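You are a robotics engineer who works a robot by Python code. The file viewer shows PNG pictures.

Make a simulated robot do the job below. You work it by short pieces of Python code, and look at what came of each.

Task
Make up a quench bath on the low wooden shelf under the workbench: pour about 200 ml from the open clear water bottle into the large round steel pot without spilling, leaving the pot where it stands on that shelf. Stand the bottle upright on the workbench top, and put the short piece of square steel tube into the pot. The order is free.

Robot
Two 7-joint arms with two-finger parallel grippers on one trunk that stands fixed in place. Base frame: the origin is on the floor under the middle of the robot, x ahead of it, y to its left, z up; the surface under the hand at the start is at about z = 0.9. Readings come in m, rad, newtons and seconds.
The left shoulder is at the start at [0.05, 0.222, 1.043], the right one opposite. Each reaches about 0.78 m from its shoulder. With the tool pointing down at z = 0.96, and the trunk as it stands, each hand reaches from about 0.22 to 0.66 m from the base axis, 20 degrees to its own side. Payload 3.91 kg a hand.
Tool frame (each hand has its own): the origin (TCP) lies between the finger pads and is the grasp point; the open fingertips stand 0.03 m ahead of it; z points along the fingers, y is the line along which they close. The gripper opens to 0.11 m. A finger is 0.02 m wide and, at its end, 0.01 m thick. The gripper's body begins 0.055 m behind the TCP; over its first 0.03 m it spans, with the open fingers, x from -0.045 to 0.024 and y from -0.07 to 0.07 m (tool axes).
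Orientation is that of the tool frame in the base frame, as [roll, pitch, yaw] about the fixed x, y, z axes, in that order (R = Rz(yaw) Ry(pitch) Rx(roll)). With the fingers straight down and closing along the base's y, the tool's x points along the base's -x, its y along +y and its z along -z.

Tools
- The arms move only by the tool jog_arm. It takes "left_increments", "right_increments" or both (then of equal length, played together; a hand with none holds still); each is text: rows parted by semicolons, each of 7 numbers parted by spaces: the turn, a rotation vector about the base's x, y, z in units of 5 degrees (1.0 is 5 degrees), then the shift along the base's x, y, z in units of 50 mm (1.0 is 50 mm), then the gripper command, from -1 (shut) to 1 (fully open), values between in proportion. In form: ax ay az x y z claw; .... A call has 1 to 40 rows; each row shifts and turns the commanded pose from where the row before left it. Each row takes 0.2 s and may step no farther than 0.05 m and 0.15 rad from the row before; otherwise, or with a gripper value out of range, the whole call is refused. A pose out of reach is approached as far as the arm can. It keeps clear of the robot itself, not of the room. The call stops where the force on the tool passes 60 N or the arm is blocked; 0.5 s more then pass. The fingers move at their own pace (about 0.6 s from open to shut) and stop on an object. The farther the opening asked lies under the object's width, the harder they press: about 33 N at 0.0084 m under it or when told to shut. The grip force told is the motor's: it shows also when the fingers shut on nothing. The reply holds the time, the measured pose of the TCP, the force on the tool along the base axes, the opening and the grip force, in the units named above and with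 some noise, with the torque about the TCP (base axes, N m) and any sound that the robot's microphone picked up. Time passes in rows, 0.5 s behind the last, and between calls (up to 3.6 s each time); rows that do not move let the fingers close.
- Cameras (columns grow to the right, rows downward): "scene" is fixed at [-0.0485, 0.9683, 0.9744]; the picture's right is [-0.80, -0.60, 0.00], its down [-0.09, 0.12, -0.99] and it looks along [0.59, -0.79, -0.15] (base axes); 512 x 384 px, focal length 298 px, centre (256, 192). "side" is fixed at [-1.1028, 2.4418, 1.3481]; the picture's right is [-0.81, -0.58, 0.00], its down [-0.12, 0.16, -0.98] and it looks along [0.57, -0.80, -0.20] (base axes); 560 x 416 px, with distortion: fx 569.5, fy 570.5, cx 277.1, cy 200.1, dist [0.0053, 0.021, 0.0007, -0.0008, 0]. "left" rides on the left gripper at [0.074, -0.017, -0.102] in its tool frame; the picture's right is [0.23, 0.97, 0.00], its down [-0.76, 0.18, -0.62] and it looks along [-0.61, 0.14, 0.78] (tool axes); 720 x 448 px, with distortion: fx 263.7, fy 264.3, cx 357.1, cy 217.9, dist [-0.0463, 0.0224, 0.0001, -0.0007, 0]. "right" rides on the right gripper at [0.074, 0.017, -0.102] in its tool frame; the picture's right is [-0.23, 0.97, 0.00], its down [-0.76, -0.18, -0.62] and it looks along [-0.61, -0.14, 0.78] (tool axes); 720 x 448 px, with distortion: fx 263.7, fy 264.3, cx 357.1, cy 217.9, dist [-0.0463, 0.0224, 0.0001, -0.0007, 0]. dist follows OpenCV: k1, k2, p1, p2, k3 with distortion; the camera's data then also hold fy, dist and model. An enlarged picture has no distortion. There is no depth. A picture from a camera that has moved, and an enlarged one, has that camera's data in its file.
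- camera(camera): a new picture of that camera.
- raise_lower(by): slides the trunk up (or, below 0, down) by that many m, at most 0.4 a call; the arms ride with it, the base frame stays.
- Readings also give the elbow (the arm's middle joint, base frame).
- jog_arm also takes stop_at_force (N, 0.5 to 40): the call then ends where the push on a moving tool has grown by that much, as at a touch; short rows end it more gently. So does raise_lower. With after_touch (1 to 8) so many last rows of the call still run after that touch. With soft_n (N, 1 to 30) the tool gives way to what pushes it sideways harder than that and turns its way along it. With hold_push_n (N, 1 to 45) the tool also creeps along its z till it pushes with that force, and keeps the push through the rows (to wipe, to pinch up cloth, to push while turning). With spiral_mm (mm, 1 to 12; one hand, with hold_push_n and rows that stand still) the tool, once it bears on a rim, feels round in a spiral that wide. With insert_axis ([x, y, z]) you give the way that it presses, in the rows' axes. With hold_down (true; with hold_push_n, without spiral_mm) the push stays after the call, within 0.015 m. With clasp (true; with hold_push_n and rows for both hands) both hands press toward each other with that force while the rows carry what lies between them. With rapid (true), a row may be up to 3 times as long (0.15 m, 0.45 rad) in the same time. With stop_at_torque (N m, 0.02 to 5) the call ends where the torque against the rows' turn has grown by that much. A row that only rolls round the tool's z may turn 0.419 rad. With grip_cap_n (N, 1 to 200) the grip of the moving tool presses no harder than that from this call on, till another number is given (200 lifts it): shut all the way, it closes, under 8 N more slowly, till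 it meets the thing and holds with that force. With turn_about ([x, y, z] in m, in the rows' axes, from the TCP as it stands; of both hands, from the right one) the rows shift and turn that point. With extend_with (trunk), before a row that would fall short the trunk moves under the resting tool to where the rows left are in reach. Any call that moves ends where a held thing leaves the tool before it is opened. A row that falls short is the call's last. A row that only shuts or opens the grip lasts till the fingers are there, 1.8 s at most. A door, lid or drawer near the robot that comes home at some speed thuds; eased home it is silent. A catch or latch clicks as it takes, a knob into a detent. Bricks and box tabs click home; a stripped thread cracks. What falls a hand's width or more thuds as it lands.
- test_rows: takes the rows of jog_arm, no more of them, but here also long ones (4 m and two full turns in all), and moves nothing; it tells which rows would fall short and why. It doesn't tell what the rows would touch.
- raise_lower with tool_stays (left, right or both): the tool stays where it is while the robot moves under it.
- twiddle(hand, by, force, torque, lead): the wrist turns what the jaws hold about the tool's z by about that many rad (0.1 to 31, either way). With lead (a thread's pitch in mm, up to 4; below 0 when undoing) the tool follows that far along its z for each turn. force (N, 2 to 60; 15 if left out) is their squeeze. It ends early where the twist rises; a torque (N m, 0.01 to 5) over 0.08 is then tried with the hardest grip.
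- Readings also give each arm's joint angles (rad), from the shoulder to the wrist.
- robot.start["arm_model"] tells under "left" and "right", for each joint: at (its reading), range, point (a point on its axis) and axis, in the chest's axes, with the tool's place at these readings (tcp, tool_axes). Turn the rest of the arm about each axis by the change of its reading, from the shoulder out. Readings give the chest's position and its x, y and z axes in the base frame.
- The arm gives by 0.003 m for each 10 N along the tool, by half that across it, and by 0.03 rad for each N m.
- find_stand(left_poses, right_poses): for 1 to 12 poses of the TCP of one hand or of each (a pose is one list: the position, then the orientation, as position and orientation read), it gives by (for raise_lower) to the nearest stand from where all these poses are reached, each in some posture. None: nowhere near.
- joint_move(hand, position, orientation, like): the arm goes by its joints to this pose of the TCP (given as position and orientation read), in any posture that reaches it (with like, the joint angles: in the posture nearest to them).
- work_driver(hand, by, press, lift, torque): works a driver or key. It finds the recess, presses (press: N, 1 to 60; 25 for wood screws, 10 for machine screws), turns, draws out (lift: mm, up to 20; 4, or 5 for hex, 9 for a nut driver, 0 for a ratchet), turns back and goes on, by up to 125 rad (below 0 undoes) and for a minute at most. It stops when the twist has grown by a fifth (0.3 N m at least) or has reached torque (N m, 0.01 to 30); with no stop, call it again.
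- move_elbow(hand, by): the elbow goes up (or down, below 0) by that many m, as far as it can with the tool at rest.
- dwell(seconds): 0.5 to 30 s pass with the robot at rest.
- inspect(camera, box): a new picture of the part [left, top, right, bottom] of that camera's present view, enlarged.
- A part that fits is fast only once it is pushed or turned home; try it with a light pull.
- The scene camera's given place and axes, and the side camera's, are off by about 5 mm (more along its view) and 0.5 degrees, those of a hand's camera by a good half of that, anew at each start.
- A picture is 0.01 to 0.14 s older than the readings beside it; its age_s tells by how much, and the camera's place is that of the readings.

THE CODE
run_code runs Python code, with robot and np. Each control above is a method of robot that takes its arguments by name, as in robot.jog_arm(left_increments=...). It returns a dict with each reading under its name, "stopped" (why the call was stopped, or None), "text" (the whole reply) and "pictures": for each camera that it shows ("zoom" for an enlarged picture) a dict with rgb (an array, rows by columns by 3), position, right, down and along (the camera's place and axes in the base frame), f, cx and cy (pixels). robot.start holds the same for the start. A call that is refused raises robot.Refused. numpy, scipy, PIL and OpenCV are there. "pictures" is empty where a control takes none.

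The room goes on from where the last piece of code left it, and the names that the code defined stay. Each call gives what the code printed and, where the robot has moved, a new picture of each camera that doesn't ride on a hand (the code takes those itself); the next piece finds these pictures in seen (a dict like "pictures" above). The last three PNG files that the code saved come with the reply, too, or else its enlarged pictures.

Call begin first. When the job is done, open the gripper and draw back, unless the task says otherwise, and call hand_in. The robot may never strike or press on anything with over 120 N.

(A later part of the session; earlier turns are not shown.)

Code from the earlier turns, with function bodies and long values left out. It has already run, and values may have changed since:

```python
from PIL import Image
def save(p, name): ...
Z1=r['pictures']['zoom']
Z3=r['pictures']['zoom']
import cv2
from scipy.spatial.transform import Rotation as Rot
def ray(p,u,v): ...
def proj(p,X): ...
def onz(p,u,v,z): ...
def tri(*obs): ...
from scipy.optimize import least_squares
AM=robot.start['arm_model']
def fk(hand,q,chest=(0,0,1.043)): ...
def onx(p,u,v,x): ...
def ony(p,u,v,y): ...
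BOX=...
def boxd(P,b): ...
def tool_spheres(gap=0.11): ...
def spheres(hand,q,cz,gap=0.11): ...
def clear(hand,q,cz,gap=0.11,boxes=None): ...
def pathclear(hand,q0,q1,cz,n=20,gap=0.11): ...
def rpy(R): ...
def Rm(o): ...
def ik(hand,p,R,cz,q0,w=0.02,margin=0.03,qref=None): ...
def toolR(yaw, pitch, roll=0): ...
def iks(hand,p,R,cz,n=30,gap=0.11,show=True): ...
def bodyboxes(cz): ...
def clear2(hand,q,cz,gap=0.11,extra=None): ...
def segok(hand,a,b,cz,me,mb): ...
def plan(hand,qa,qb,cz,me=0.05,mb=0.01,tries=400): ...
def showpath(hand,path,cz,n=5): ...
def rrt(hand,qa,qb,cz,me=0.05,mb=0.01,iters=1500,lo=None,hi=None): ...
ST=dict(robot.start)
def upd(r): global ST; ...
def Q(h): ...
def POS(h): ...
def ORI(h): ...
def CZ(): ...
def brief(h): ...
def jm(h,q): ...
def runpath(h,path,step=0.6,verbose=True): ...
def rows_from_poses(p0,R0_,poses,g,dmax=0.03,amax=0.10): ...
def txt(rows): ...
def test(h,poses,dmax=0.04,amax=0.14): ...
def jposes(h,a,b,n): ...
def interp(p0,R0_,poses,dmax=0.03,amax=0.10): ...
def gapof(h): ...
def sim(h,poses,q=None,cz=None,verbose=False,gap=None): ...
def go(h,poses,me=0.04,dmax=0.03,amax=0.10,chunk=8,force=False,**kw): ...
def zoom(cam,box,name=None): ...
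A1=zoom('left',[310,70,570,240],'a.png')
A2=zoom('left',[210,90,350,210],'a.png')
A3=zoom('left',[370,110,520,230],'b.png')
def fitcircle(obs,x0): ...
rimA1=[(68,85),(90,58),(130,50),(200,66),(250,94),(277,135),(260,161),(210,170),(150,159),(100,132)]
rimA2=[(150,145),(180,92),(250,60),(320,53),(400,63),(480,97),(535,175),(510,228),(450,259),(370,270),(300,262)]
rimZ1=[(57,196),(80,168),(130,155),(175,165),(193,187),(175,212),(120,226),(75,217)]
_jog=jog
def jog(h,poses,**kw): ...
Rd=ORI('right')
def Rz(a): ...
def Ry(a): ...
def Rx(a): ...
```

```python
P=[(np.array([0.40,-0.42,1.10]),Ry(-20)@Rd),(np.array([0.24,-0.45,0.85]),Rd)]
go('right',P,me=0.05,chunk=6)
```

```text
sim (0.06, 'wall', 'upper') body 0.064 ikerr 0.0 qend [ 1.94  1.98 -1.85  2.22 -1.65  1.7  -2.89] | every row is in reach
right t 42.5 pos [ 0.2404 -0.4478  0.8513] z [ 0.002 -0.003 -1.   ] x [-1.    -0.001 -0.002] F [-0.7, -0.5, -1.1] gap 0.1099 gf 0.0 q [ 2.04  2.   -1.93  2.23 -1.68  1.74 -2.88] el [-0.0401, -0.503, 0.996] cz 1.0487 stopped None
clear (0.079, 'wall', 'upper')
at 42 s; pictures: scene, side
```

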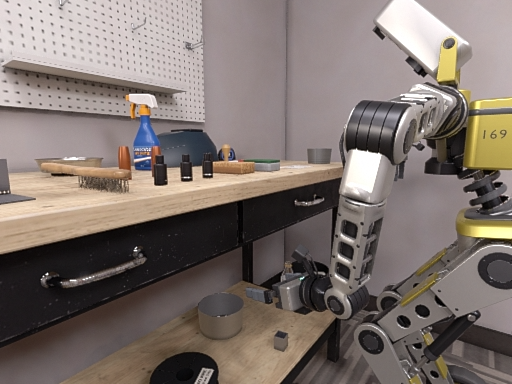

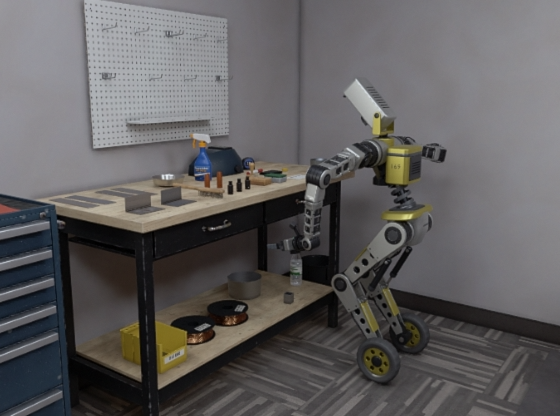

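```python
for s in (1,-1):
    P=[(np.array([0.21,-0.44,0.68]),Rz(s*60)@Rd),(np.array([0.2,-0.43,0.52]),Rz(s*120)@Rd),(np.array([0.2,-0.42,0.47]),Rz(s*179.9)@Rd)]
    print(s,sim('right',P)); print(test('right',P)['text'])
```

```text
1 ((0.057, 'top', 'fore'), 0.091, 0.215, array([-1.1419,  2.5556, -0.2753,  2.1202, -2.8523,  0.2084, -2.992 ]))
right hand would fall short: row 2, 3, 4, 5, 6, 7, 8, 9, 10, 11, 12, 13, 14, 15, 16, 17, 18, 19, 20, 21, 22, 23, 24 (row 2: joint 7 at its end (1 is at the shoulder); short by 0.021 m and 0.122 rad; another posture of the arm reaches the last pose; with extend_with the robot looks for a place from which the rows are in reach)
-1 ((0.06, 'wall', 'upper'), 0.12, 0.0, array([ 0.6954,  1.1327, -2.0254,  1.4704, -2.2827,  0.367 ,  0.938 ]))
every row is in reach
at 42 s; pictures: scene, side
```

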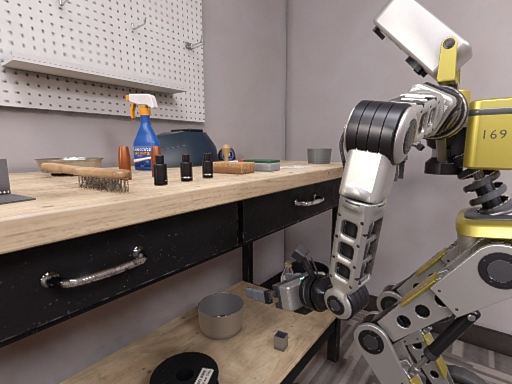

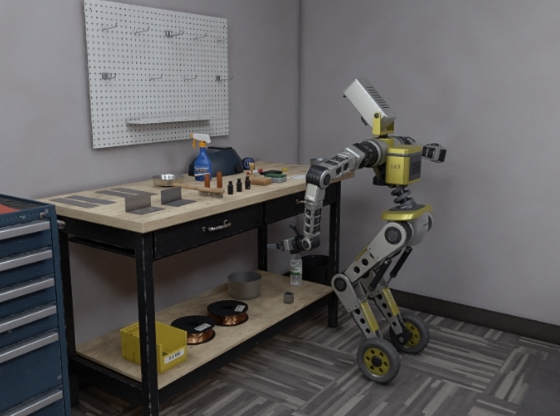

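```python
s=-1
P=[(np.array([0.21,-0.44,0.68]),Rz(s*60)@Rd),(np.array([0.2,-0.43,0.52]),Rz(s*120)@Rd),(np.array([0.2,-0.42,0.47]),Rz(s*179.9)@Rd)]
go('right',P,me=0.05,chunk=8)
qg,ep,er=ik('right',np.array([0.27,-0.37,0.60]),toolR(15,25),CZ(),np.array([0.3,1.0,-1.8,1.4,-1.8,-1.0,0.]))
print(qg,ep,er)
showpath('right',[Q('right'),qg],CZ(),6)
P=jposes('right',Q('right'),qg,8); print(sim('right',P,verbose=True)); print(test('right',P)['text'])
```

```text
sim (0.06, 'wall', 'upper') body 0.12 ikerr 0.0 qend [ 0.7   1.13 -2.03  1.47 -2.28  0.37  0.94] | every row is in reach
right t 51.1 pos [ 0.1994 -0.4195  0.4702] z [-0.003 -0.006 -1.   ] x [ 1.     0.    -0.003] F [-0.7, -0.1, 0.2] gap 0.1099 gf 0.1 q [ 0.59  1.16 -1.87  1.49 -2.27  0.42  0.87] el [0.1219, -0.4877, 0.9314] cz 1.0468 stopped None
clear (0.093, 'wall', 'upper')
[ 0.3075  1.3055 -1.7661  1.6957 -1.5489 -0.9794 -0.4206] 1.563893203190616e-05 0.00013564448130965202
[ 0.59  1.16 -1.87  1.49 -2.27  0.42  0.87] tcp [ 0.2  -0.42  0.47] el [ 0.12 -0.49  0.93] z [-0.   -0.01 -1.  ] [0.093 0.12 ]
[ 0.53  1.19 -1.85  1.53 -2.13  0.14  0.61] tcp [ 0.2  -0.37  0.48] el [ 0.11 -0.49  0.93] z [ 0.12  0.24 -0.96] [0.089 0.095]
[ 0.48  1.22 -1.83  1.57 -1.98 -0.14  0.35] tcp [ 0.22 -0.34  0.5 ] el [ 0.1  -0.49  0.94] z [ 0.3   0.4  -0.87] [0.085 0.07 ]
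[ 0.42  1.25 -1.81  1.61 -1.84 -0.42  0.1 ] tcp [ 0.24 -0.33  0.53] el [ 0.09 -0.5   0.94] z [ 0.51  0.45 -0.73] [0.082 0.077]
[ 0.36  1.28 -1.79  1.65 -1.69 -0.7  -0.16] tcp [ 0.26 -0.34  0.56] el [ 0.08 -0.5   0.95] z [ 0.72  0.39 -0.58] [0.079 0.105]
[ 0.31  1.31 -1.77  1.7  -1.55 -0.98 -0.42] tcp [ 0.27 -0.37  0.6 ] el [ 0.08 -0.5   0.95] z [ 0.88  0.23 -0.42] [0.076 0.126]
[ 0.2   -0.403  0.472] [ 0.59  1.17 -1.88  1.5  -2.25  0.33  0.82] (0.092, 'wall', 'upper') 0.121 0.0 0.0
[ 0.201 -0.387  0.474] [ 0.6   1.17 -1.91  1.52 -2.22  0.23  0.76] (0.091, 'wall', 'upper') 0.111 0.0 0.0
[ 0.204 -0.375  0.479] [ 0.58  1.18 -1.91  1.53 -2.24  0.15  0.75] (0.09, 'wall', 'upper') 0.097 0.0 0.0
[ 0.206 -0.362  0.483] [ 0.56  1.19 -1.9   1.54 -2.26  0.06  0.73] (0.089, 'wall', 'upper') 0.085 0.0 0.0
[ 0.211 -0.353  0.49 ] [ 0.46  1.21 -1.78  1.56 -2.29  0.    0.7 ] (0.086, 'wall', 'upper') 0.077 0.0 0.0
[ 0.215 -0.343  0.497] [ 0.37  1.22 -1.68  1.57 -2.29 -0.06  0.64] (0.085, 'wall', 'upper') 0.07 0.0 0.0
[ 0.221 -0.338  0.505] [ 0.23  1.23 -1.52  1.58 -2.25 -0.12  0.52] (0.084, 'wall', 'upper') 0.069 0.0 0.001
[ 0.227 -0.332  0.514] [ 0.15  1.24 -1.43  1.59 -2.2  -0.19  0.42] (0.083, 'wall', 'upper') 0.07 0.0 0.0
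[ 0.234 -0.331  0.524] [ 0.06  1.24 -1.34  1.61 -2.11 -0.25  0.28] (0.082, 'wall', 'upper') 0.075 0.0 0.0
[ 0.241 -0.33   0.534] [ 0.01  1.25 -1.29  1.62 -2.05 -0.33  0.18] (0.082, 'wall', 'upper') 0.078 0.0 0.0
[ 0.247 -0.333  0.544] [-0.05  1.25 -1.24  1.64 -1.97 -0.4   0.05] (0.081, 'wall', 'upper') 0.086 0.0 0.0
[ 0.253 -0.336  0.555] [-0.09  1.26 -1.21  1.65 -1.91 -0.49 -0.04] (0.08, 'wall', 'upper') 0.095 0.0 0.0
[ 0.258 -0.342  0.566] [-0.13  1.27 -1.18  1.66 -1.84 -0.57 -0.15] (0.079, 'wall', 'upper') 0.107 0.0 0.0
[ 0.264 -0.349  0.577] [-0.16  1.27 -1.16  1.67 -1.79 -0.65 -0.23] (0.079, 'wall', 'upper') 0.117 0.0 0.0
[ 0.267 -0.359  0.589] [-0.19  1.28 -1.14  1.69 -1.72 -0.74 -0.33] (0.078, 'wall', 'upper') 0.123 0.0 0.0
[ 0.271 -0.369  0.6  ] [-0.22  1.29 -1.12  1.7  -1.68 -0.83 -0.42] (0.077, 'wall', 'upper') 0.126 0.0 0.0
((0.077, 'wall', 'upper'), 0.069, 0.0001, array([-0.2221,  1.2852, -1.1226,  1.698 , -1.6774, -0.8297, -0.4174]))
every row is in reach
at 51 s; pictures: scene, side
```

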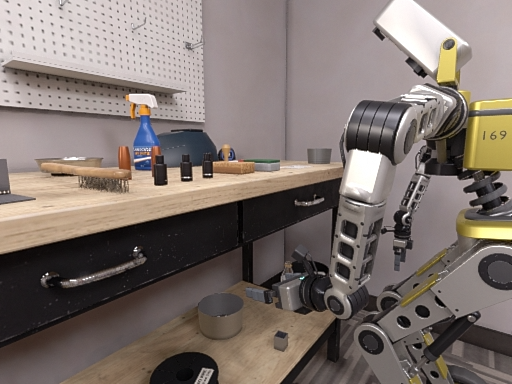

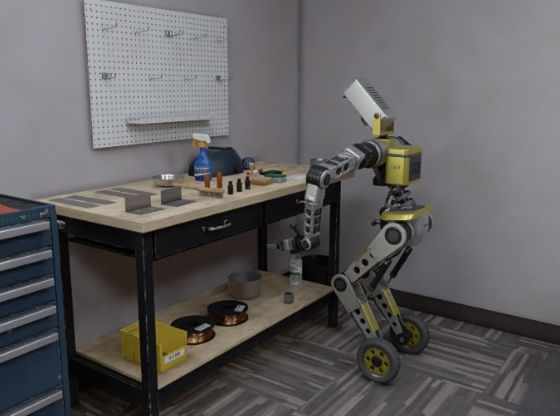

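```python
ok=go('right',P,me=0.05,chunk=8)
def trunk(by,me=0.04,**kw):
    w=min(clear(h,Q(h),CZ()+by*s,gapof(h)) for h in('left','right') for s in np.linspace(0,1,12))
    print('trunk clearance',w)
    if w[0]<me: print('NOT RUN'); return False
    r=upd(robot.raise_lower(by=by,**kw)); brief('left'); brief('right'); print(r['trunk travel left (down, up)'])
    return not r['stopped']
if ok: trunk(-0.15)
```

```text
sim (0.077, 'wall', 'upper') body 0.069 ikerr 0.0001 qend [-0.22  1.29 -1.12  1.7  -1.68 -0.83 -0.42] | every row is in reach
right t 55.0 pos [ 0.2715 -0.3708  0.6009] z [ 0.876  0.225 -0.426] x [0.412 0.107 0.905] F [-0.5, -0.1, -0.6] gap 0.1099 gf 0.0 q [-0.5   1.23 -0.76  1.7  -1.78 -0.72 -0.4 ] el [0.0086, -0.4974, 0.9413] cz 1.0475 stopped None
clear (0.082, 'wall', 'upper')
trunk clearance (0.07, 'apron', 'tool')
left t 57.4 pos [0.2985 0.4405 0.5087] z [ 0.933 -0.251 -0.259] x [ 0.25  -0.068  0.966] F [-0.1, -0.6, -0.4] gap 0.1095 gf 0.1 q [ 0.53  1.43 -1.94  1.61 -1.72 -1.11 -0.13] el [0.074, 0.5158, 0.8412] cz 0.8968 stopped None
right t 57.4 pos [ 0.2704 -0.3697  0.4504] z [ 0.876  0.228 -0.424] x [0.41  0.106 0.906] F [0.5, 0.0, -0.9] gap 0.1099 gf 0.0 q [-0.52  1.22 -0.73  1.7  -1.79 -0.71 -0.4 ] el [0.0046, -0.4953, 0.7888] cz 0.8968 stopped None
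[-0.139, 0.343]
at 57 s; pictures: scene, side
```

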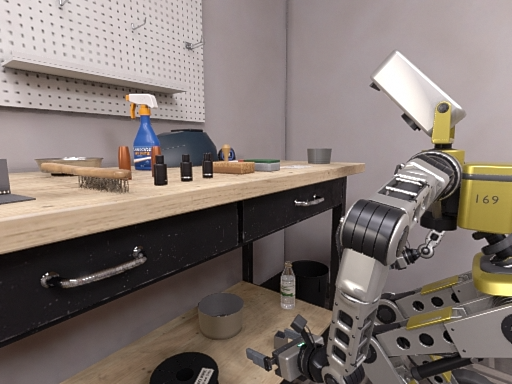

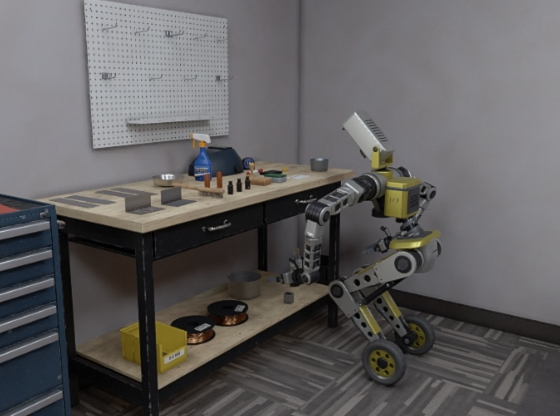

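```python
ok=go('left',[(np.array([0.36,0.42,0.59]),toolR(-15,15))],me=0.04)
ok=ok and go('right',[(np.array([0.28,-0.36,0.56]),toolR(15,25))],me=0.04)
if ok: trunk(-0.137)
```

```text
sim (0.07, 'apron', 'tool') body 0.131 ikerr 0.0 qend [ 0.7   1.62 -1.78  1.87 -1.69 -0.79 -0.18] | every row is in reach
left t 58.7 pos [0.3597 0.4198 0.5908] z [ 0.933 -0.251 -0.259] x [ 0.25  -0.068  0.966] F [0.2, -0.4, 0.9] gap 0.1095 gf 0.1 q [ 0.68  1.62 -1.77  1.88 -1.69 -0.79 -0.18] el [0.0472, 0.5214, 0.8911] cz 0.8967 stopped None
clear (0.071, 'apron', 'tool')
sim (0.06, 'wall', 'upper') body 0.103 ikerr 0.0 qend [-0.63  1.67 -0.74  2.12 -1.43 -0.93 -0.54] | every row is in reach
right t 60.0 pos [ 0.2801 -0.358   0.5598] z [ 0.875  0.233 -0.425] x [0.411 0.108 0.905] F [-0.4, -0.6, -0.2] gap 0.1099 gf 0.1 q [-0.69  1.68 -0.7   2.13 -1.42 -0.94 -0.54] el [0.0741, -0.5215, 0.8983] cz 0.8967 stopped None
clear (0.061, 'wall', 'upper')
trunk clearance (0.061, 'wall', 'upper')
left t 62.2 pos [0.3596 0.4199 0.4542] z [ 0.933 -0.251 -0.258] x [ 0.249 -0.067  0.966] F [-0.6, -1.0, -0.8] gap 0.1095 gf 0.0 q [ 0.69  1.62 -1.78  1.87 -1.69 -0.79 -0.18] el [0.052, 0.5216, 0.7559] cz 0.7626 stopped None
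right t 62.2 pos [ 0.2808 -0.3598  0.4228] z [ 0.874  0.235 -0.425] x [0.411 0.109 0.905] F [-0.7, -0.6, -0.3] gap 0.1099 gf 0.0 q [-0.68  1.67 -0.7   2.12 -1.43 -0.93 -0.54] el [0.0709, -0.5192, 0.7644] cz 0.7626 stopped None
[-0.002, 0.48]
at 62 s; pictures: scene, side
```

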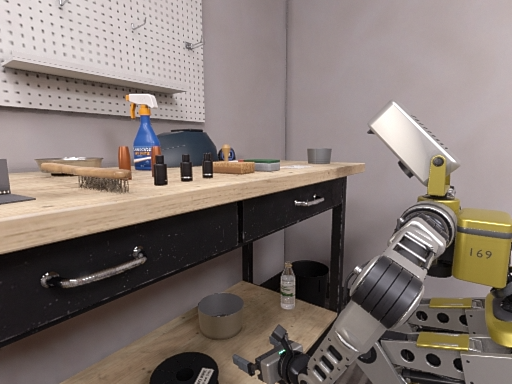

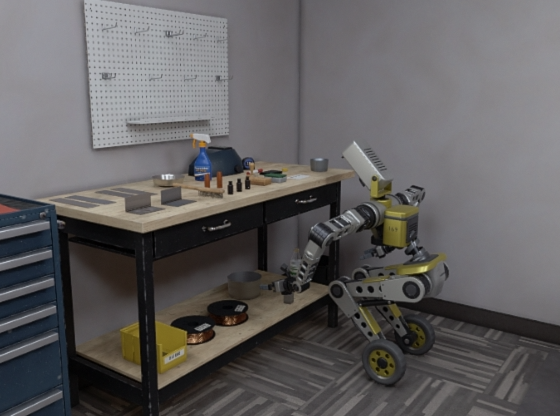

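```python
SDn=seen['side']; print('knee',ony(SDn,337,291,0.145),'hip',ony(SDn,412,290,0.175))
def bodyboxes(cz):
    hipz=cz-0.343; k=(1.043-cz)/0.28
    kx=0.165+0.03*k; kz=0.41-0.03*k; hx=-0.104-0.09*k
    B={'chest':([-0.25,-0.13,cz-0.2],[0.10,0.13,cz+0.42]),
       'hip':([hx-0.15,-0.2,hipz-0.1],[hx+0.12,0.2,hipz+0.12])}
    for i,s in enumerate(np.linspace(0,1,6)):
        c=np.array([hx+(kx-hx)*s,0,hipz+(kz-hipz)*s])
        B['th%d'%i]=(c-[0.06,0.2,0.06],c+[0.06,0.2,0.06])
    return B
BOX['pot']=([0.64,0.075,0.25],[0.83,0.265,0.355])
BOX['spool']=([0.45,0.33,0.25],[0.72,0.85,0.32])
BOX['bottle']=([0.565,-0.16,0.25],[0.64,-0.085,0.465])
BOX['tube']=([0.44,0.08,0.25],[0.51,0.16,0.305])
L3=robot.camera(camera='left')['pictures']['left']; save(L3,'a.png')
R1=robot.camera(camera='right')['pictures']['right']; save(R1,'b.png')
if go('left',[(np.array([0.40,0.27,0.47]),toolR(-25,25))],me=0.05):
    L4=robot.camera(camera='left')['pictures']['left']; save(L4,'c.png')
```

```text
knee [0.1916 0.145  0.3623] hip [-0.2002  0.175   0.4623]
sim (0.111, 'apron', 'tool') body 0.061 ikerr 0.0001 qend [ 0.86  1.45 -1.7   2.16 -0.88 -0.45 -1.07] | every row is in reach
left t 63.9 pos [0.3991 0.2703 0.4701] z [ 0.822 -0.382 -0.423] x [ 0.383 -0.18   0.906] F [-0.2, 0.4, -0.6] gap 0.1095 gf 0.0 q [ 0.8   1.45 -1.63  2.16 -0.86 -0.44 -1.09] el [0.0887, 0.5141, 0.7229] cz 0.7625 stopped None
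clear (0.11, 'apron', 'tool')
at 64 s; pictures: scene, side, a.png, b.png, c.png
```

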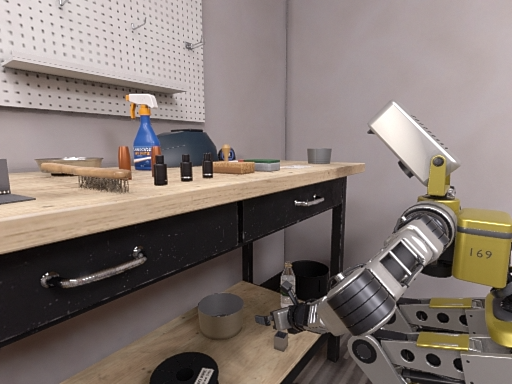

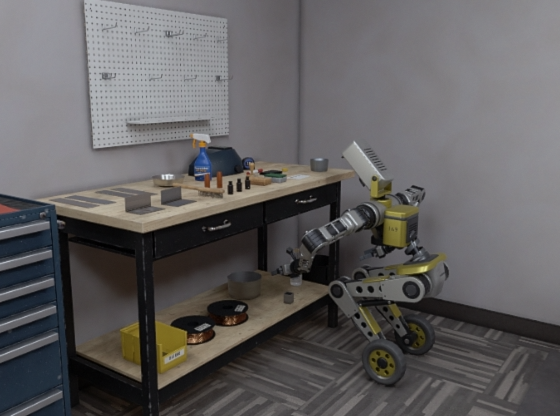

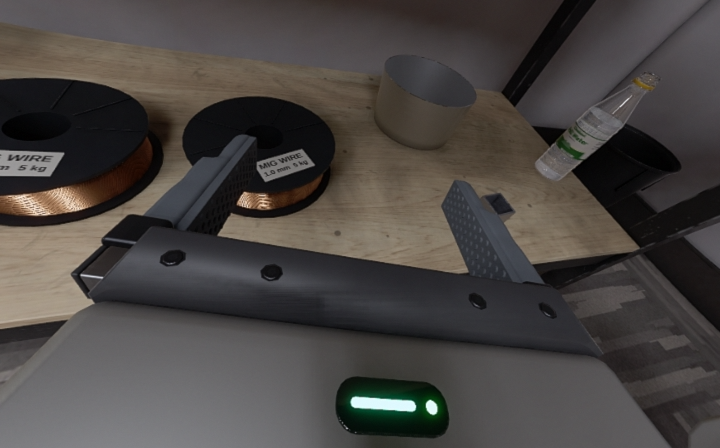

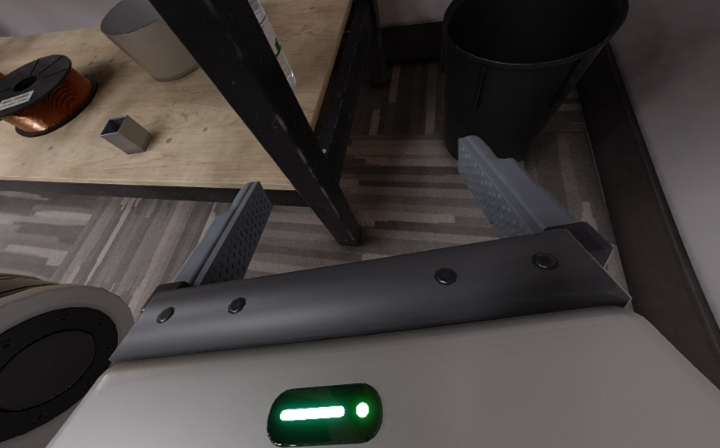

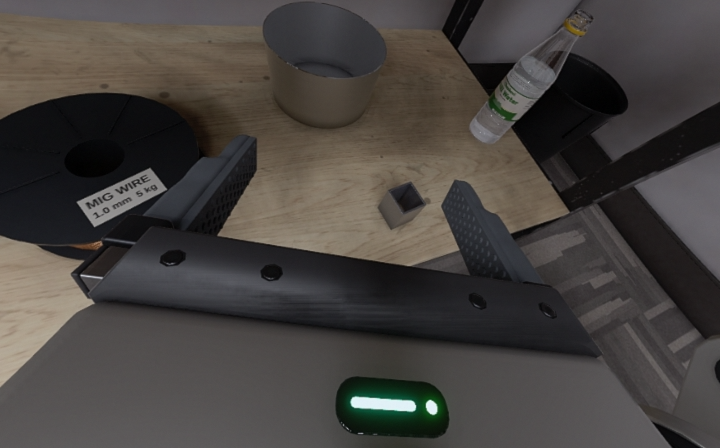

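```python
T1=zoom('left',[355,170,451,235],'a.png')
T2=zoom('right',[80,100,176,165],'b.png')
P1=zoom('left',[230,0,430,130],'c.png')
```

```text
at 64 s; pictures: a.png, b.png, c.png
```

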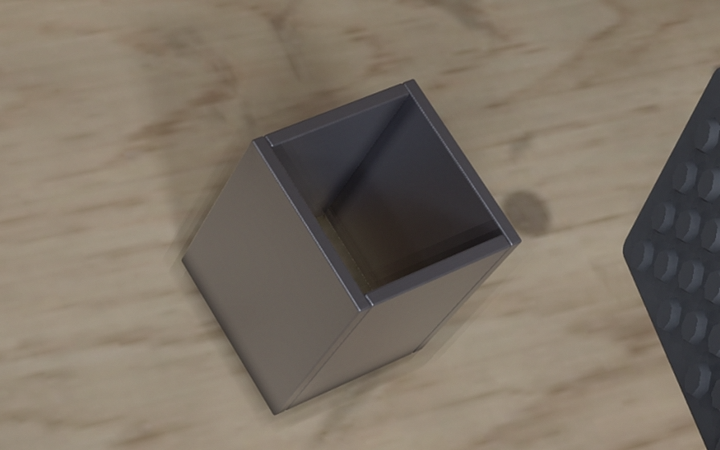

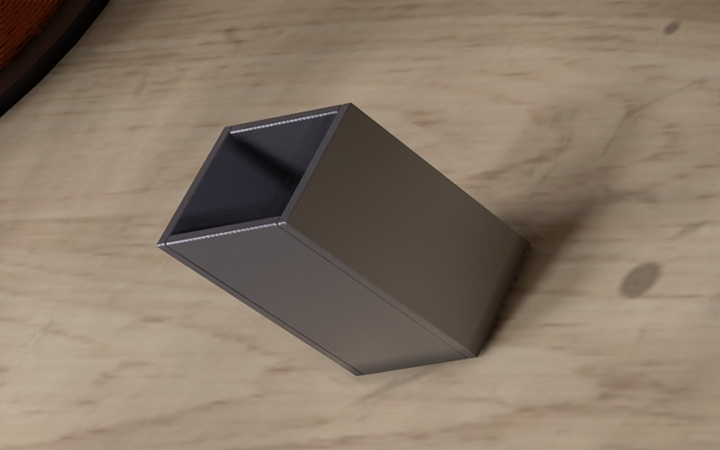

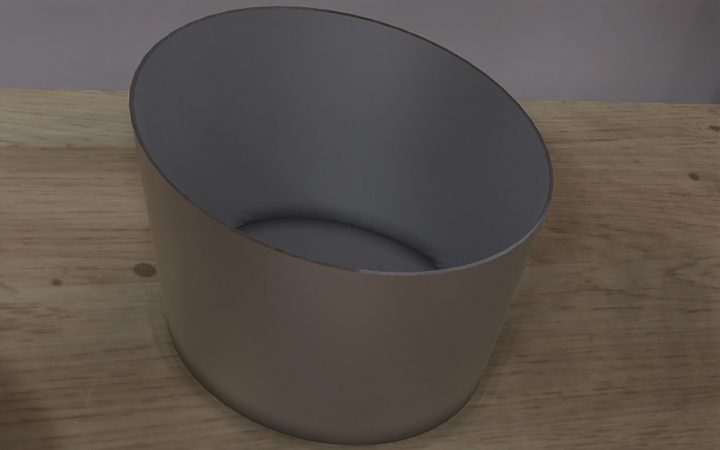

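```python
c={}
for n,a,b in [('FL',(253,140),(226,127)),('FR',(413,79),(351,102)),('NR',(521,242),(286,223)),('NL',(361,310),(157,246)),('bNL',(276,415),(360,376)),('bNR',(420,350),(476,357))]:
    X,e=tri((T1,*a),(T2,*b)); c[n]=X; print(n,X,e)
print('knot',tri((T1,527,213),(T2,641,280)))
tc=(c['FL']+c['FR']+c['NR']+c['NL'])/4; d=(c['FL']-c['NL']+c['FR']-c['NR'])/2; e=(c['FL']-c['FR']+c['NL']-c['NR'])/2
print(tc,np.linalg.norm(d),np.linalg.norm(e),np.degrees(np.arctan2(d[1],d[0])),np.degrees(np.arctan2(e[1],e[0])))
rimP1=[(129,100),(150,48),(200,19),(280,6),(380,23),(460,58),(520,107),(553,180),(535,230),(480,264),(410,275),(330,267),(250,239),(170,185)]
print(fitcircle([(A1,rimA1),(A2,rimA2),(P1,rimP1)],[0.75,0.15,0.33,0.09]))
print('pot base near',[onz(P1,u,v,0.25) for u,v in [(360,444),(250,422),(450,420)]])
print('bottle mouth',tri((A1,604,70),(A3,461,67),(L4,583,16),(L3,650,79)))
print('leg',onz(R1,360,243,0),onz(R1,340,244,0),onz(R1,361,230,0), onz(R1,297,190,0.25),onz(R1,0,179,0.25),onz(L4,570,213,0.25),onz(L4,558,192,0.25))
print('wall',onz(R1,580,110,0),onz(R1,615,250,0))
```

```text
FL [0.4941 0.1547 0.2975] [0.0002, 0.0002]
FR [0.5004 0.1161 0.2975] [0.0002, 0.0002]
NR [0.4611 0.11   0.2975] [0.0003, 0.0003]
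NL [0.455  0.1484 0.2977] [0.0005, 0.0005]
bNL [0.4551 0.1481 0.2477] [0.0003, 0.0003]
bNR [0.461  0.1103 0.248 ] [0.0003, 0.0003]
knot (array([0.4866, 0.0695, 0.2475]), [0.0005, 0.0005])
[0.4776 0.1323 0.2976] 0.03971081966308005 0.03902977489091528 9.024278506736719 99.05225424620565
(array([0.7345, 0.1724, 0.3499, 0.0903]), np.float64(0.005984199843569446))
pot base near [array([0.6519, 0.182 , 0.25  ]), array([0.6728, 0.2314, 0.25  ]), array([0.6611, 0.1306, 0.25  ])]
bottle mouth (array([ 0.6084, -0.1292,  0.4564]), [0.0026, 0.0007, 0.0007, 0.0021])
leg [ 0.4057 -0.2534  0.    ] [ 0.3994 -0.2086  0.    ] [ 0.4363 -0.2509  0.    ] [ 0.3886 -0.2185  0.25  ] [0.3917 0.4401 0.25  ] [ 0.3996 -0.199   0.25  ] [ 0.4436 -0.2049  0.25  ]
wall [ 0.7757 -0.7283  0.    ] [ 0.4319 -0.7277  0.    ]
at 64 s; pictures: none, as the robot has not moved
```

```python
BOX['wall']=([-2,-2,0],[2,-0.69,3])
BOX['shelf']=([0.385,-0.225,0.16],[0.96,1.3,0.249])
BOX['leg']=([0.388,-0.26,0],[0.448,-0.198,0.86])
BOX['apron']=([0.385,-0.27,0.725],[1.06,1.3,0.86])
POT=np.array([0.7345,0.1724]); PR=0.0905; RIM=0.349; SH=0.248
TC=tc.copy()
def boxpts(lo,hi,st=0.004):
    g=[np.linspace(a,b,max(2,int((b-a)/st)+1)) for a,b in zip(lo,hi)]
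    G=np.stack(np.meshgrid(*g,indexing='ij'),-1).reshape(-1,3)
    m=np.any(np.isclose(G,lo)|np.isclose(G,hi),axis=1); return G[m]
def handpts(gap):
    return np.vstack([boxpts([-0.011,gap/2,-0.055],[0.011,gap/2+0.018,0.03]),boxpts([-0.011,-gap/2-0.018,-0.055],[0.011,-gap/2,0.03]),
      boxpts([-0.045,-0.07,-0.085],[0.024,0.07,-0.055],0.005),boxpts([-0.048,-0.07,-0.13],[0.03,0.07,-0.085],0.01),boxpts([0.05,-0.05,-0.13],[0.095,0.05,-0.085],0.01)])
def potd(P):
    r=np.hypot(P[:,0]-POT[0],P[:,1]-POT[1]); dr=np.maximum(np.maximum(r-PR,(PR-0.004)-r),0); dz=np.maximum(P[:,2]-RIM,0)
    return np.hypot(dr,dz)
HP=handpts(0.05)
SHL=np.array([0.05,0.2222,0.761])
for th in (30,35,40,45,50,55,60):
    R=toolR(-4,th); W=HP@R.T; best=None
    for x in np.arange(0.66,0.73,0.002):
        for z in np.arange(0.30,0.38,0.002):
            p=np.array([x,POT[1]+(POT[0]-x)*0.07,z]); w=np.linalg.norm(p-0.19*R[:,2]-SHL)
            if w>0.584: continue
            d=potd(W+p).min()
            if d>0.007:
                tip=p+0.03*R[:,2]
                if best is None or tip[2]<best[0][2]: best=(tip,p,d,w)
                break
    print(th,best)
for th,p in ((45,[0.69,0.175,0.34]),(45,[0.70,0.175,0.34]),(45,[0.71,0.175,0.34])):
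    R=toolR(-4,th); print(np.linalg.norm(np.array(p)-0.19*R[:,2]-SHL),test('left',[(np.array([0.6,0.19,0.45]),R),(np.array(p),R)])['text'])
```

```text
30 (array([0.7239, 0.1731, 0.333 ]), array([0.698, 0.175, 0.348]), np.float64(0.007285783938032637), np.float64(0.5801033516294566))
35 (array([0.7205, 0.1734, 0.3288]), array([0.696 , 0.1751, 0.346 ]), np.float64(0.007060816494114428), np.float64(0.5794725586252545))
40 (array([0.7169, 0.1736, 0.3247]), array([0.694 , 0.1752, 0.344 ]), np.float64(0.007023562578967664), np.float64(0.5806127650628462))
45 (array([0.7132, 0.1739, 0.3228]), array([0.692 , 0.1754, 0.344 ]), np.float64(0.007866569076130198), np.float64(0.5825240045136924))
50 (array([0.7072, 0.1743, 0.323 ]), array([0.688 , 0.1757, 0.346 ]), np.float64(0.008059456008979936), np.float64(0.5835060819270731))
55 (array([0.6992, 0.1749, 0.3254]), array([0.682 , 0.1761, 0.35  ]), np.float64(0.007134867193841152), np.float64(0.5835421987685825))
60 (array([0.691 , 0.1754, 0.334 ]), array([0.676 , 0.1765, 0.36  ]), np.float64(0.007749640247538292), np.float64(0.5827906709344732))
0.5827621608529421 every row is in reach
0.5914653631147686 left hand would fall short: row 10 (row 10: the arm is stretched; short by 0.008 m and 0.0 rad; no clear posture reaches the last pose from here; with extend_with the robot looks for a place from which the rows are in reach)
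0.6002089764465206 left hand would fall short: row 10 (row 10: the arm is stretched; short by 0.015 m and 0.0 rad; no clear posture reaches the last pose from here; with extend_with the robot looks for a place from which the rows are in reach)
at 64 s; pictures: scene, side
```

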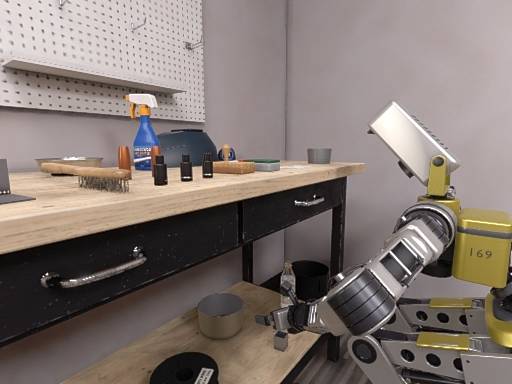

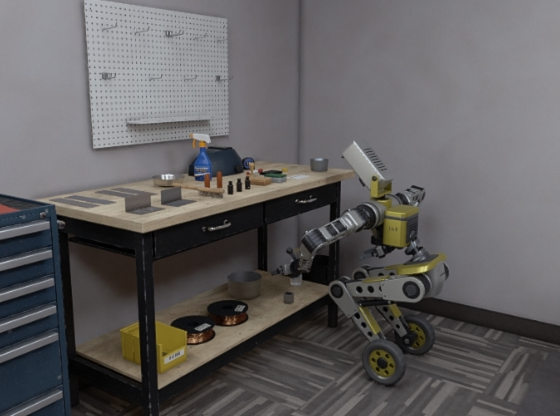

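```python
BOT=np.array([0.607,-0.128])
BOX['bottle']=([BOT[0]-0.035,BOT[1]-0.035,0.25],[BOT[0]+0.035,BOT[1]+0.035,0.46])
BOX['tube']=([0.453,0.108,0.25],[0.502,0.157,0.299])
P=[(np.array([0.30,-0.27,0.52]),toolR(45,25)),(np.array([0.34,-0.10,0.52]),toolR(45,25)),(np.array([0.42,-0.06,0.48]),toolR(15,20)),(np.array([0.48,-0.09,0.41]),toolR(-8,15))]
print(sim('right',P,verbose=True)); print(test('right',P)['text'])
```

```text
[ 0.284 -0.345  0.439] [-0.67  1.74 -0.69  2.16 -1.47 -0.91 -0.52] (0.096, 'leg', 'tool') 0.072 0.0 0.0
[ 0.287 -0.33   0.455] [-0.66  1.81 -0.69  2.2  -1.51 -0.89 -0.49] (0.097, 'leg', 'tool') 0.058 0.0 0.0
[ 0.29  -0.315  0.471] [-0.65  1.89 -0.68  2.24 -1.55 -0.87 -0.45] (0.098, 'leg', 'tool') 0.048 0.0 0.0
[ 0.294 -0.3    0.488] [-0.63  1.96 -0.67  2.28 -1.6  -0.85 -0.41] (0.078, 'leg', 'tool') 0.045 0.0 0.0
[ 0.297 -0.285  0.504] [-0.61  2.04 -0.65  2.31 -1.65 -0.83 -0.35] (0.058, 'leg', 'tool') 0.05 0.0 0.0
[ 0.3  -0.27  0.52] [-0.6   2.11 -0.62  2.33 -1.71 -0.82 -0.28] (0.038, 'leg', 'tool') 0.061 0.0 0.0
[ 0.307 -0.242  0.52 ] [-0.64  2.05 -0.49  2.38 -1.57 -0.72 -0.42] (0.014, 'leg', 'tool') 0.062 0.0 0.0
[ 0.313 -0.213  0.52 ] [-0.77  2.02 -0.3   2.42 -1.39 -0.67 -0.59] (0.005, 'leg', 'tool') 0.064 0.0 0.0
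[ 0.32  -0.185  0.52 ] [-0.96  2.09 -0.08  2.45 -1.19 -0.73 -0.74] (-0.002, 'leg', 'tool') 0.063 0.0 0.0
[ 0.327 -0.157  0.52 ] [-1.11  2.21  0.09  2.47 -1.02 -0.83 -0.82] (0.0, 'leg', 'tool') 0.063 0.0 0.0
[ 0.333 -0.128  0.52 ] [-1.14  2.56  0.1   2.47 -0.89 -1.09 -0.68] (0.013, 'leg', 'tool') 0.065 0.0016 0.007
[ 0.34 -0.1   0.52] [-1.14  2.56  0.23  2.47 -0.76 -1.   -0.75] (0.024, 'leg', 'tool') 0.074 0.0095 0.037
[ 0.353 -0.093  0.513] [-1.14  2.56  0.28  2.46 -0.65 -0.99 -0.76] (0.017, 'leg', 'tool') 0.077 0.0197 0.075
[ 0.367 -0.087  0.507] [-1.14  2.56  0.34  2.44 -0.54 -0.98 -0.77] (0.011, 'leg', 'tool') 0.082 0.0303 0.115
[ 0.38 -0.08  0.5 ] [-1.14  2.56  0.38  2.42 -0.44 -0.97 -0.78] (0.003, 'leg', 'tool') 0.088 0.0414 0.155
[ 0.393 -0.073  0.493] [-1.14  2.56  0.42  2.39 -0.35 -0.97 -0.79] (-0.005, 'leg', 'tool') 0.088 0.0528 0.197
[ 0.407 -0.067  0.487] [-1.14  2.56  0.46  2.37 -0.27 -0.96 -0.79] (-0.011, 'leg', 'tool') 0.087 0.0647 0.24
[ 0.42 -0.06  0.48] [-1.14  2.56  0.5   2.35 -0.19 -0.96 -0.8 ] (-0.014, 'leg', 'tool') 0.087 0.0769 0.283
[ 0.432 -0.066  0.466] [-1.14  2.56  0.49  2.32 -0.16 -0.96 -0.77] (-0.024, 'leg', 'tool') 0.087 0.0873 0.322
[ 0.444 -0.072  0.452] [-1.14  2.56  0.48  2.29 -0.12 -0.96 -0.75] (-0.033, 'leg', 'tool') 0.087 0.098 0.361
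[ 0.456 -0.078  0.438] [-1.14  2.56  0.47  2.26 -0.08 -0.95 -0.72] (-0.043, 'leg', 'tool') 0.087 0.109 0.4
[ 0.468 -0.084  0.424] [-1.14  2.56  0.46  2.23 -0.04 -0.95 -0.7 ] (-0.05, 'leg', 'tool') 0.087 0.1203 0.44
[ 0.48 -0.09  0.41] [-1.14  2.56  0.46  2.2   0.   -0.94 -0.68] (-0.053, 'leg', 'tool') 0.088 0.1318 0.48
((-0.053, 'leg', 'tool'), 0.045, 0.1318, array([-1.1419,  2.5556,  0.4568,  2.2041,  0.0016, -0.9421, -0.6802]))
right hand would fall short: row 10, 11, 12, 13, 14, 15, 16 (row 10: the arm would meet the robot's body; short by 0.006 m and 0.035 rad; no clear posture reaches the last pose from here; it does with the tool turned by [0.07, -0.017, 0.244] rad about the base axes; with extend_with the robot looks for a place from which the rows are in reach)
at 64 s; pictures: scene, side
```

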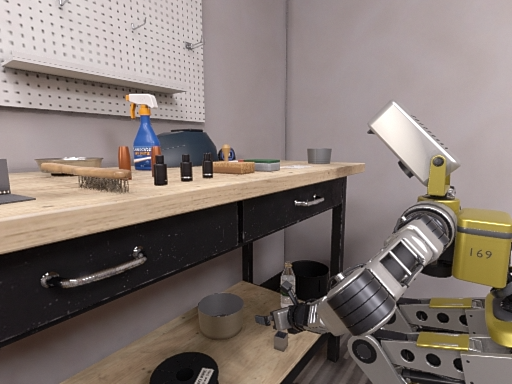

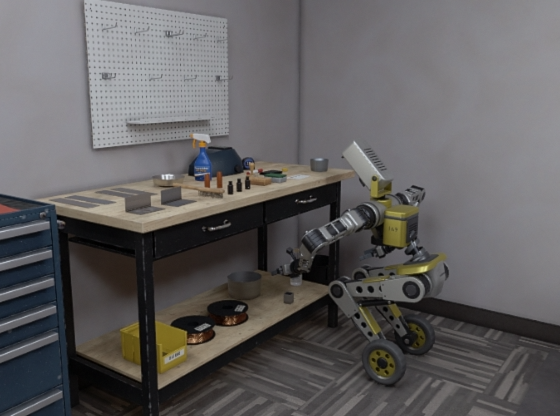

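```python
B_ALL=dict(BOX)
def without(*ks):
    global BOX
    BOX={k:v for k,v in B_ALL.items() if k not in ks}
without('bottle')
def swivel(h,p,R,cz,q0,n=14):
    out=[]
    for q3 in np.linspace(-2.4,1.0,n):
        for fam in (0,1):
            qq=np.array(q0,float); qq[2]=q3
            if fam: qq[4]+=np.pi; qq[5]*=-1; qq[6]+=np.pi*(1 if qq[6]<0 else -1)
            rg=np.array(AM[h]['range']); lo=rg[:,0]+.02; hi=rg[:,1]-.02
            def f(q):
                pp,RR,_=fk(h,q,(0,0,cz)); return np.r_[(pp-p)*10,Rot.from_matrix(RR@R.T).as_rotvec()*2,q[2]-q3]
            s=least_squares(f,np.clip(qq,lo+1e-3,hi-1e-3),bounds=(lo,hi))
            if np.abs(s.fun).max()<0.01:
                print(s.x.round(2),fk(h,s.x,(0,0,cz))[2][3].round(2),clear(h,s.x,cz),round(clear2(h,s.x,cz)[1],3))
print('grasp'); swivel('right',np.array([0.607,-0.128,0.35]),toolR(-8,15),CZ(),[0.7,0.2,-1,0.7,-1.5,-0.6,0],8)
print('pre'); swivel('right',np.array([0.48,-0.09,0.41]),toolR(-8,15),CZ(),[0.4,0.2,-1,1.5,-1.0,-0.6,-0.5],8)
without()
```

```text
grasp
[ 1.16  0.1  -2.4   0.98 -0.08 -1.11 -0.65] [ 0.32 -0.24  0.63] (-0.019, 'leg', 'fore') 0.045
[ 0.96  0.23 -1.91  0.98 -0.4  -1.05 -0.91] [ 0.29 -0.27  0.59] (-0.018, 'leg', 'fore') 0.052
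[ 0.73  0.25 -1.43  0.98 -0.7  -0.93 -1.15] [ 0.25 -0.28  0.55] (-0.007, 'leg', 'fore') 0.032
[ 0.52  0.16 -0.94  0.98 -1.   -0.76 -1.35] [ 0.21 -0.26  0.51] (0.008, 'leg', 'fore') -0.007
[ 0.36 -0.02 -0.46  0.98 -1.34 -0.52 -1.51] [ 0.17 -0.21  0.49] (0.024, 'leg', 'fore') -0.026
[ 0.36 -0.02 -0.46  0.98 -1.34 -0.52 -1.51] [ 0.17 -0.21  0.49] (0.024, 'leg', 'fore') -0.026
[ 0.31 -0.27  0.03  0.98 -1.85 -0.26 -1.5 ] [ 0.16 -0.14  0.49] (0.04, 'leg', 'fore') -0.028
[ 0.31 -0.27  0.03  0.98 -1.85 -0.26 -1.5 ] [ 0.16 -0.14  0.49] (0.04, 'leg', 'fore') -0.028
pre
[ 1.31  0.17 -2.4   1.67 -0.02 -1.65 -0.71] [ 0.33 -0.26  0.67] (-0.004, 'leg', 'upper') -0.003
[ 0.95  0.39 -1.91  1.67 -0.41 -1.56 -1.12] [ 0.28 -0.32  0.59] (0.037, 'leg', 'tool') -0.003
[ 0.95  0.39 -1.91  1.67  2.73  1.56  2.03] [ 0.28 -0.32  0.59] (0.037, 'leg', 'tool') -0.003
[ 0.57  0.43 -1.43  1.67 -0.7  -1.37 -1.42] [ 0.2  -0.33  0.53] (0.037, 'leg', 'tool') -0.008
[ 0.57  0.43 -1.43  1.67  2.44  1.37  1.72] [ 0.2  -0.33  0.53] (0.037, 'leg', 'tool') -0.008
[ 0.2   0.29 -0.94  1.67 -0.95 -1.08 -1.7 ] [ 0.12 -0.29  0.48] (0.037, 'leg', 'tool') -0.025
[ 0.21  0.29 -0.94  1.67  2.2   1.08  1.44] [ 0.12 -0.29  0.48] (0.037, 'leg', 'tool') -0.025
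[-0.1  -0.08 -0.46  1.67 -1.18 -0.66 -2.01] [ 0.04 -0.19  0.47] (0.037, 'leg', 'tool') -0.05
[-0.1  -0.08 -0.46  1.67  1.96  0.66  1.13] [ 0.04 -0.19  0.47] (0.037, 'leg', 'tool') -0.05
at 64 s; pictures: none, as the robot has not moved
```

```python
YB=-32; Rg=toolR(YB,24); hd=np.array([np.cos(np.radians(YB)),np.sin(np.radians(YB)),0])
pg=np.r_[BOT,0.368]-0.003*hd
print('wrist dist',np.linalg.norm(pg-0.19*Rg[:,2]-SHL))
P=[(pg-0.16*hd+[0,0,0.07],toolR(YB,12)),(pg-0.09*hd+[0,0,0.02],Rg),(pg,Rg)]
without('bottle'); print(sim('left',P,verbose=True)); without(); print(test('left',P)['text'])
```

```text
wrist dist 0.5756705064234516
[0.405 0.242 0.467] [ 0.81  1.37 -1.65  2.17 -0.8  -0.51 -1.17] (0.117, 'apron', 'tool') 0.048 0.0 0.0
[0.412 0.214 0.464] [ 0.82  1.27 -1.66  2.16 -0.75 -0.57 -1.24] (0.12, 'apron', 'tool') 0.045 0.0 0.0
[0.418 0.185 0.461] [ 0.82  1.18 -1.67  2.14 -0.72 -0.63 -1.29] (0.123, 'apron', 'tool') 0.049 0.0 0.0
[0.424 0.157 0.458] [ 0.83  1.08 -1.67  2.12 -0.69 -0.68 -1.33] (0.127, 'apron', 'tool') 0.044 0.0 0.0
[0.431 0.129 0.456] [ 0.83  0.99 -1.67  2.08 -0.68 -0.73 -1.36] (0.13, 'apron', 'tool') 0.031 0.0 0.0
[0.437 0.1   0.453] [ 0.82  0.89 -1.67  2.04 -0.67 -0.77 -1.38] (0.134, 'apron', 'tool') 0.025 0.0 0.0
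[0.443 0.072 0.45 ] [ 0.82  0.79 -1.67  1.98 -0.67 -0.79 -1.4 ] (0.132, 'tube', 'tool') 0.021 0.0 0.0
[0.45  0.043 0.447] [ 0.82  0.7  -1.66  1.92 -0.68 -0.81 -1.41] (0.125, 'tube', 'tool') 0.018 0.0 0.0
[0.456 0.015 0.444] [ 0.81  0.6  -1.66  1.85 -0.69 -0.82 -1.41] (0.119, 'tube', 'tool') 0.017 0.0 0.0
[ 0.462 -0.013  0.441] [ 0.81  0.51 -1.66  1.77 -0.7  -0.83 -1.41] (0.109, 'leg', 'tool') 0.016 0.0 0.0
[ 0.469 -0.042  0.438] [ 0.81  0.42 -1.65  1.68 -0.72 -0.82 -1.4 ] (0.081, 'leg', 'tool') 0.018 0.0 0.0
[ 0.489 -0.054  0.421] [ 0.84  0.35 -1.66  1.57 -0.61 -0.77 -1.43] (0.072, 'leg', 'tool') 0.033 0.0 0.0
[ 0.508 -0.066  0.405] [ 0.88  0.28 -1.67  1.44 -0.5  -0.71 -1.46] (0.07, 'leg', 'tool') 0.048 0.0 0.0
[ 0.528 -0.079  0.388] [ 0.92  0.19 -1.69  1.29 -0.38 -0.64 -1.5 ] (0.07, 'leg', 'tool') 0.048 0.0 0.0
[ 0.547 -0.091  0.383] [ 0.92  0.12 -1.68  1.16 -0.39 -0.58 -1.48] (0.07, 'leg', 'tool') 0.041 0.0 0.0
[ 0.566 -0.103  0.378] [ 0.93  0.04 -1.66  1.   -0.41 -0.5  -1.46] (0.069, 'leg', 'tool') 0.034 0.0 0.0
[ 0.585 -0.114  0.373] [ 0.92 -0.06 -1.64  0.8  -0.46 -0.4  -1.41] (0.068, 'leg', 'tool') 0.024 0.0 0.0
[ 0.604 -0.126  0.368] [ 0.91 -0.21 -1.58  0.52 -0.63 -0.26 -1.27] (0.069, 'leg', 'tool') 0.01 0.0001 0.0
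((0.068, 'leg', 'tool'), 0.01, 0.0001, array([ 0.9129, -0.2068, -1.5835,  0.5177, -0.6349, -0.2648, -1.2745]))
every row is in reach
at 64 s; pictures: scene, side
```

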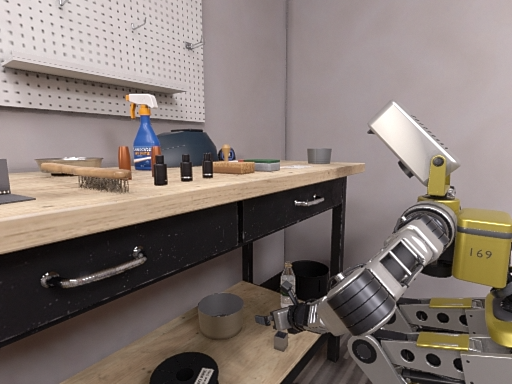

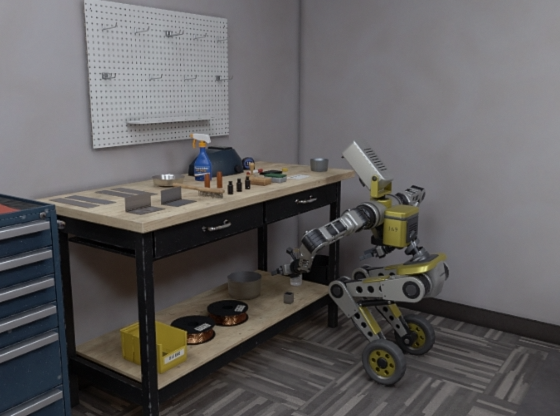

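```python
B_ALL['bin']=([0.52,-0.68,0],[0.92,-0.30,0.34]); without()
ok=go('right',[(np.array([0.34,-0.42,0.44]),toolR(30,12)),(np.array([0.43,-0.41,0.44]),toolR(45,-5))],me=0.04)
if ok:
    R2=robot.camera(camera='right')['pictures']['right']; save(R2,'a.png')
```

```text
sim (0.079, 'leg', 'tool') body 0.105 ikerr 0.0001 qend [ 0.2   1.09 -0.82  1.04 -2.85 -1.22  0.73] | every row is in reach
right t 65.9 pos [ 0.4301 -0.4094  0.4393] z [0.703 0.706 0.09 ] x [-0.063 -0.063  0.996] F [-0.4, -0.1, -0.3] gap 0.1099 gf 0.1 q [ 0.18  1.08 -0.78  1.04 -2.88 -1.22  0.75] el [0.0918, -0.4797, 0.6142] cz 0.7624 stopped None
clear (0.078, 'leg', 'tool')
at 66 s; pictures: scene, side, a.png
```

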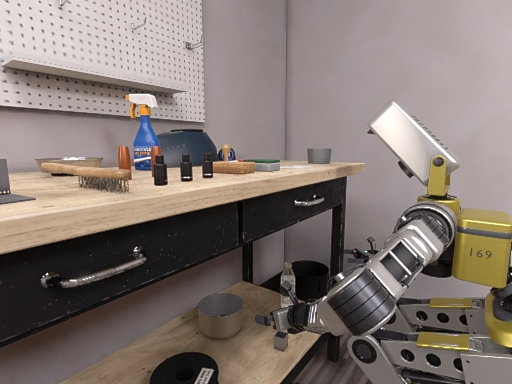

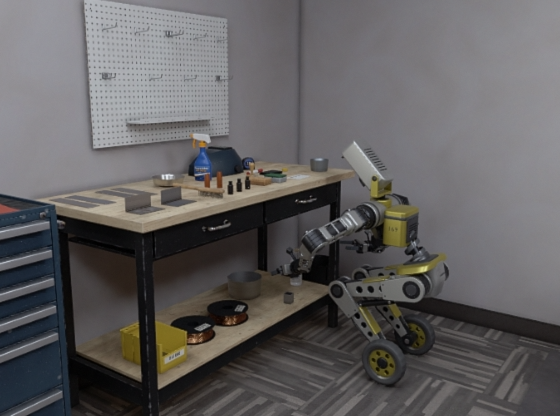

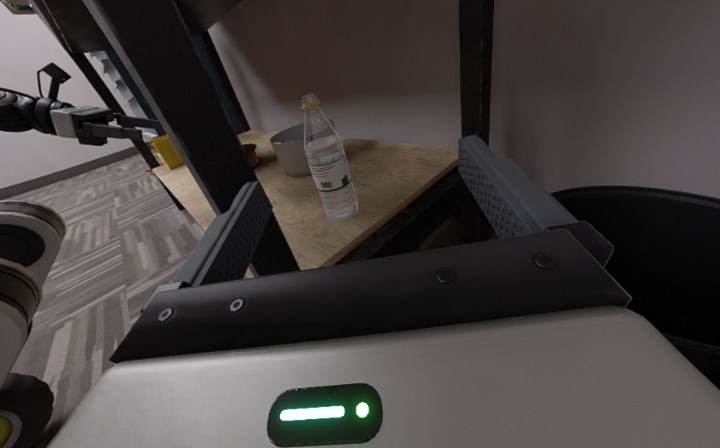

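```python
from PIL import ImageDraw
B1=zoom('right',[225,85,440,225])
print('mouth',tri((A1,604,70),(A3,461,67),(L4,583,16),(L3,650,79),(R2,308.5,98)))
def rectify(p,c,z0=0.23,z1=0.48,w=0.06,s=3600,gain=1.6,grid=True):
    o=np.array(p['position']); d=np.r_[np.array(c[:2])-o[:2],0]; d/=np.linalg.norm(d); rt=np.array([d[1],-d[0],0])
    H=int((z1-z0)*s); W=int(2*w*s)
    uu,vv=np.meshgrid(np.arange(W),np.arange(H))
    X=np.r_[c[:2],0]+((uu/s-w)[...,None])*rt+((z1-vv/s)[...,None])*np.array([0,0,1.])
    uv=proj(p,X.reshape(-1,3)).reshape(H,W,2).astype(np.float32)
    im=cv2.remap(np.asarray(p['rgb']),uv[...,0],uv[...,1],cv2.INTER_CUBIC)
    im=Image.fromarray(np.clip(im.astype(float)*gain,0,255).astype(np.uint8)); D=ImageDraw.Draw(im)
    if grid:
        for z in np.arange(np.ceil(z0*100)/100,z1,0.01):
            v=(z1-z)*s; D.line([(0,v),(14,v)],fill=(255,255,0)); D.line([(W-14,v),(W,v)],fill=(255,255,0)); D.text((16,v-5),'%d'%round(z*1000),fill=(255,255,0))
        for x in np.arange(-0.05,0.051,0.01):
            u=(x+w)*s; D.line([(u,0),(u,12 if abs(x)>1e-6 else 30)],fill=(255,255,0)); D.line([(u,H-12),(u,H)],fill=(255,255,0))
    return im
def hcat(ims,name):
    W=sum(i.width for i in ims); H=max(i.height for i in ims); c=Image.new('RGB',(W,H)); x=0
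    for i in ims: c.paste(i,(x,0)); x+=i.width
    c.save(name)
save(B1,'a.png')
hcat([rectify(B1,BOT,gain=2),rectify(A1,BOT,gain=1.2),rectify(Z3,BOT,gain=1.1)],'b.png')
```

```text
mouth (array([ 0.6036, -0.1223,  0.4577]), [0.0036, 0.0021, 0.0008, 0.0019, 0.0038])
at 66 s; pictures: a.png, b.png
```

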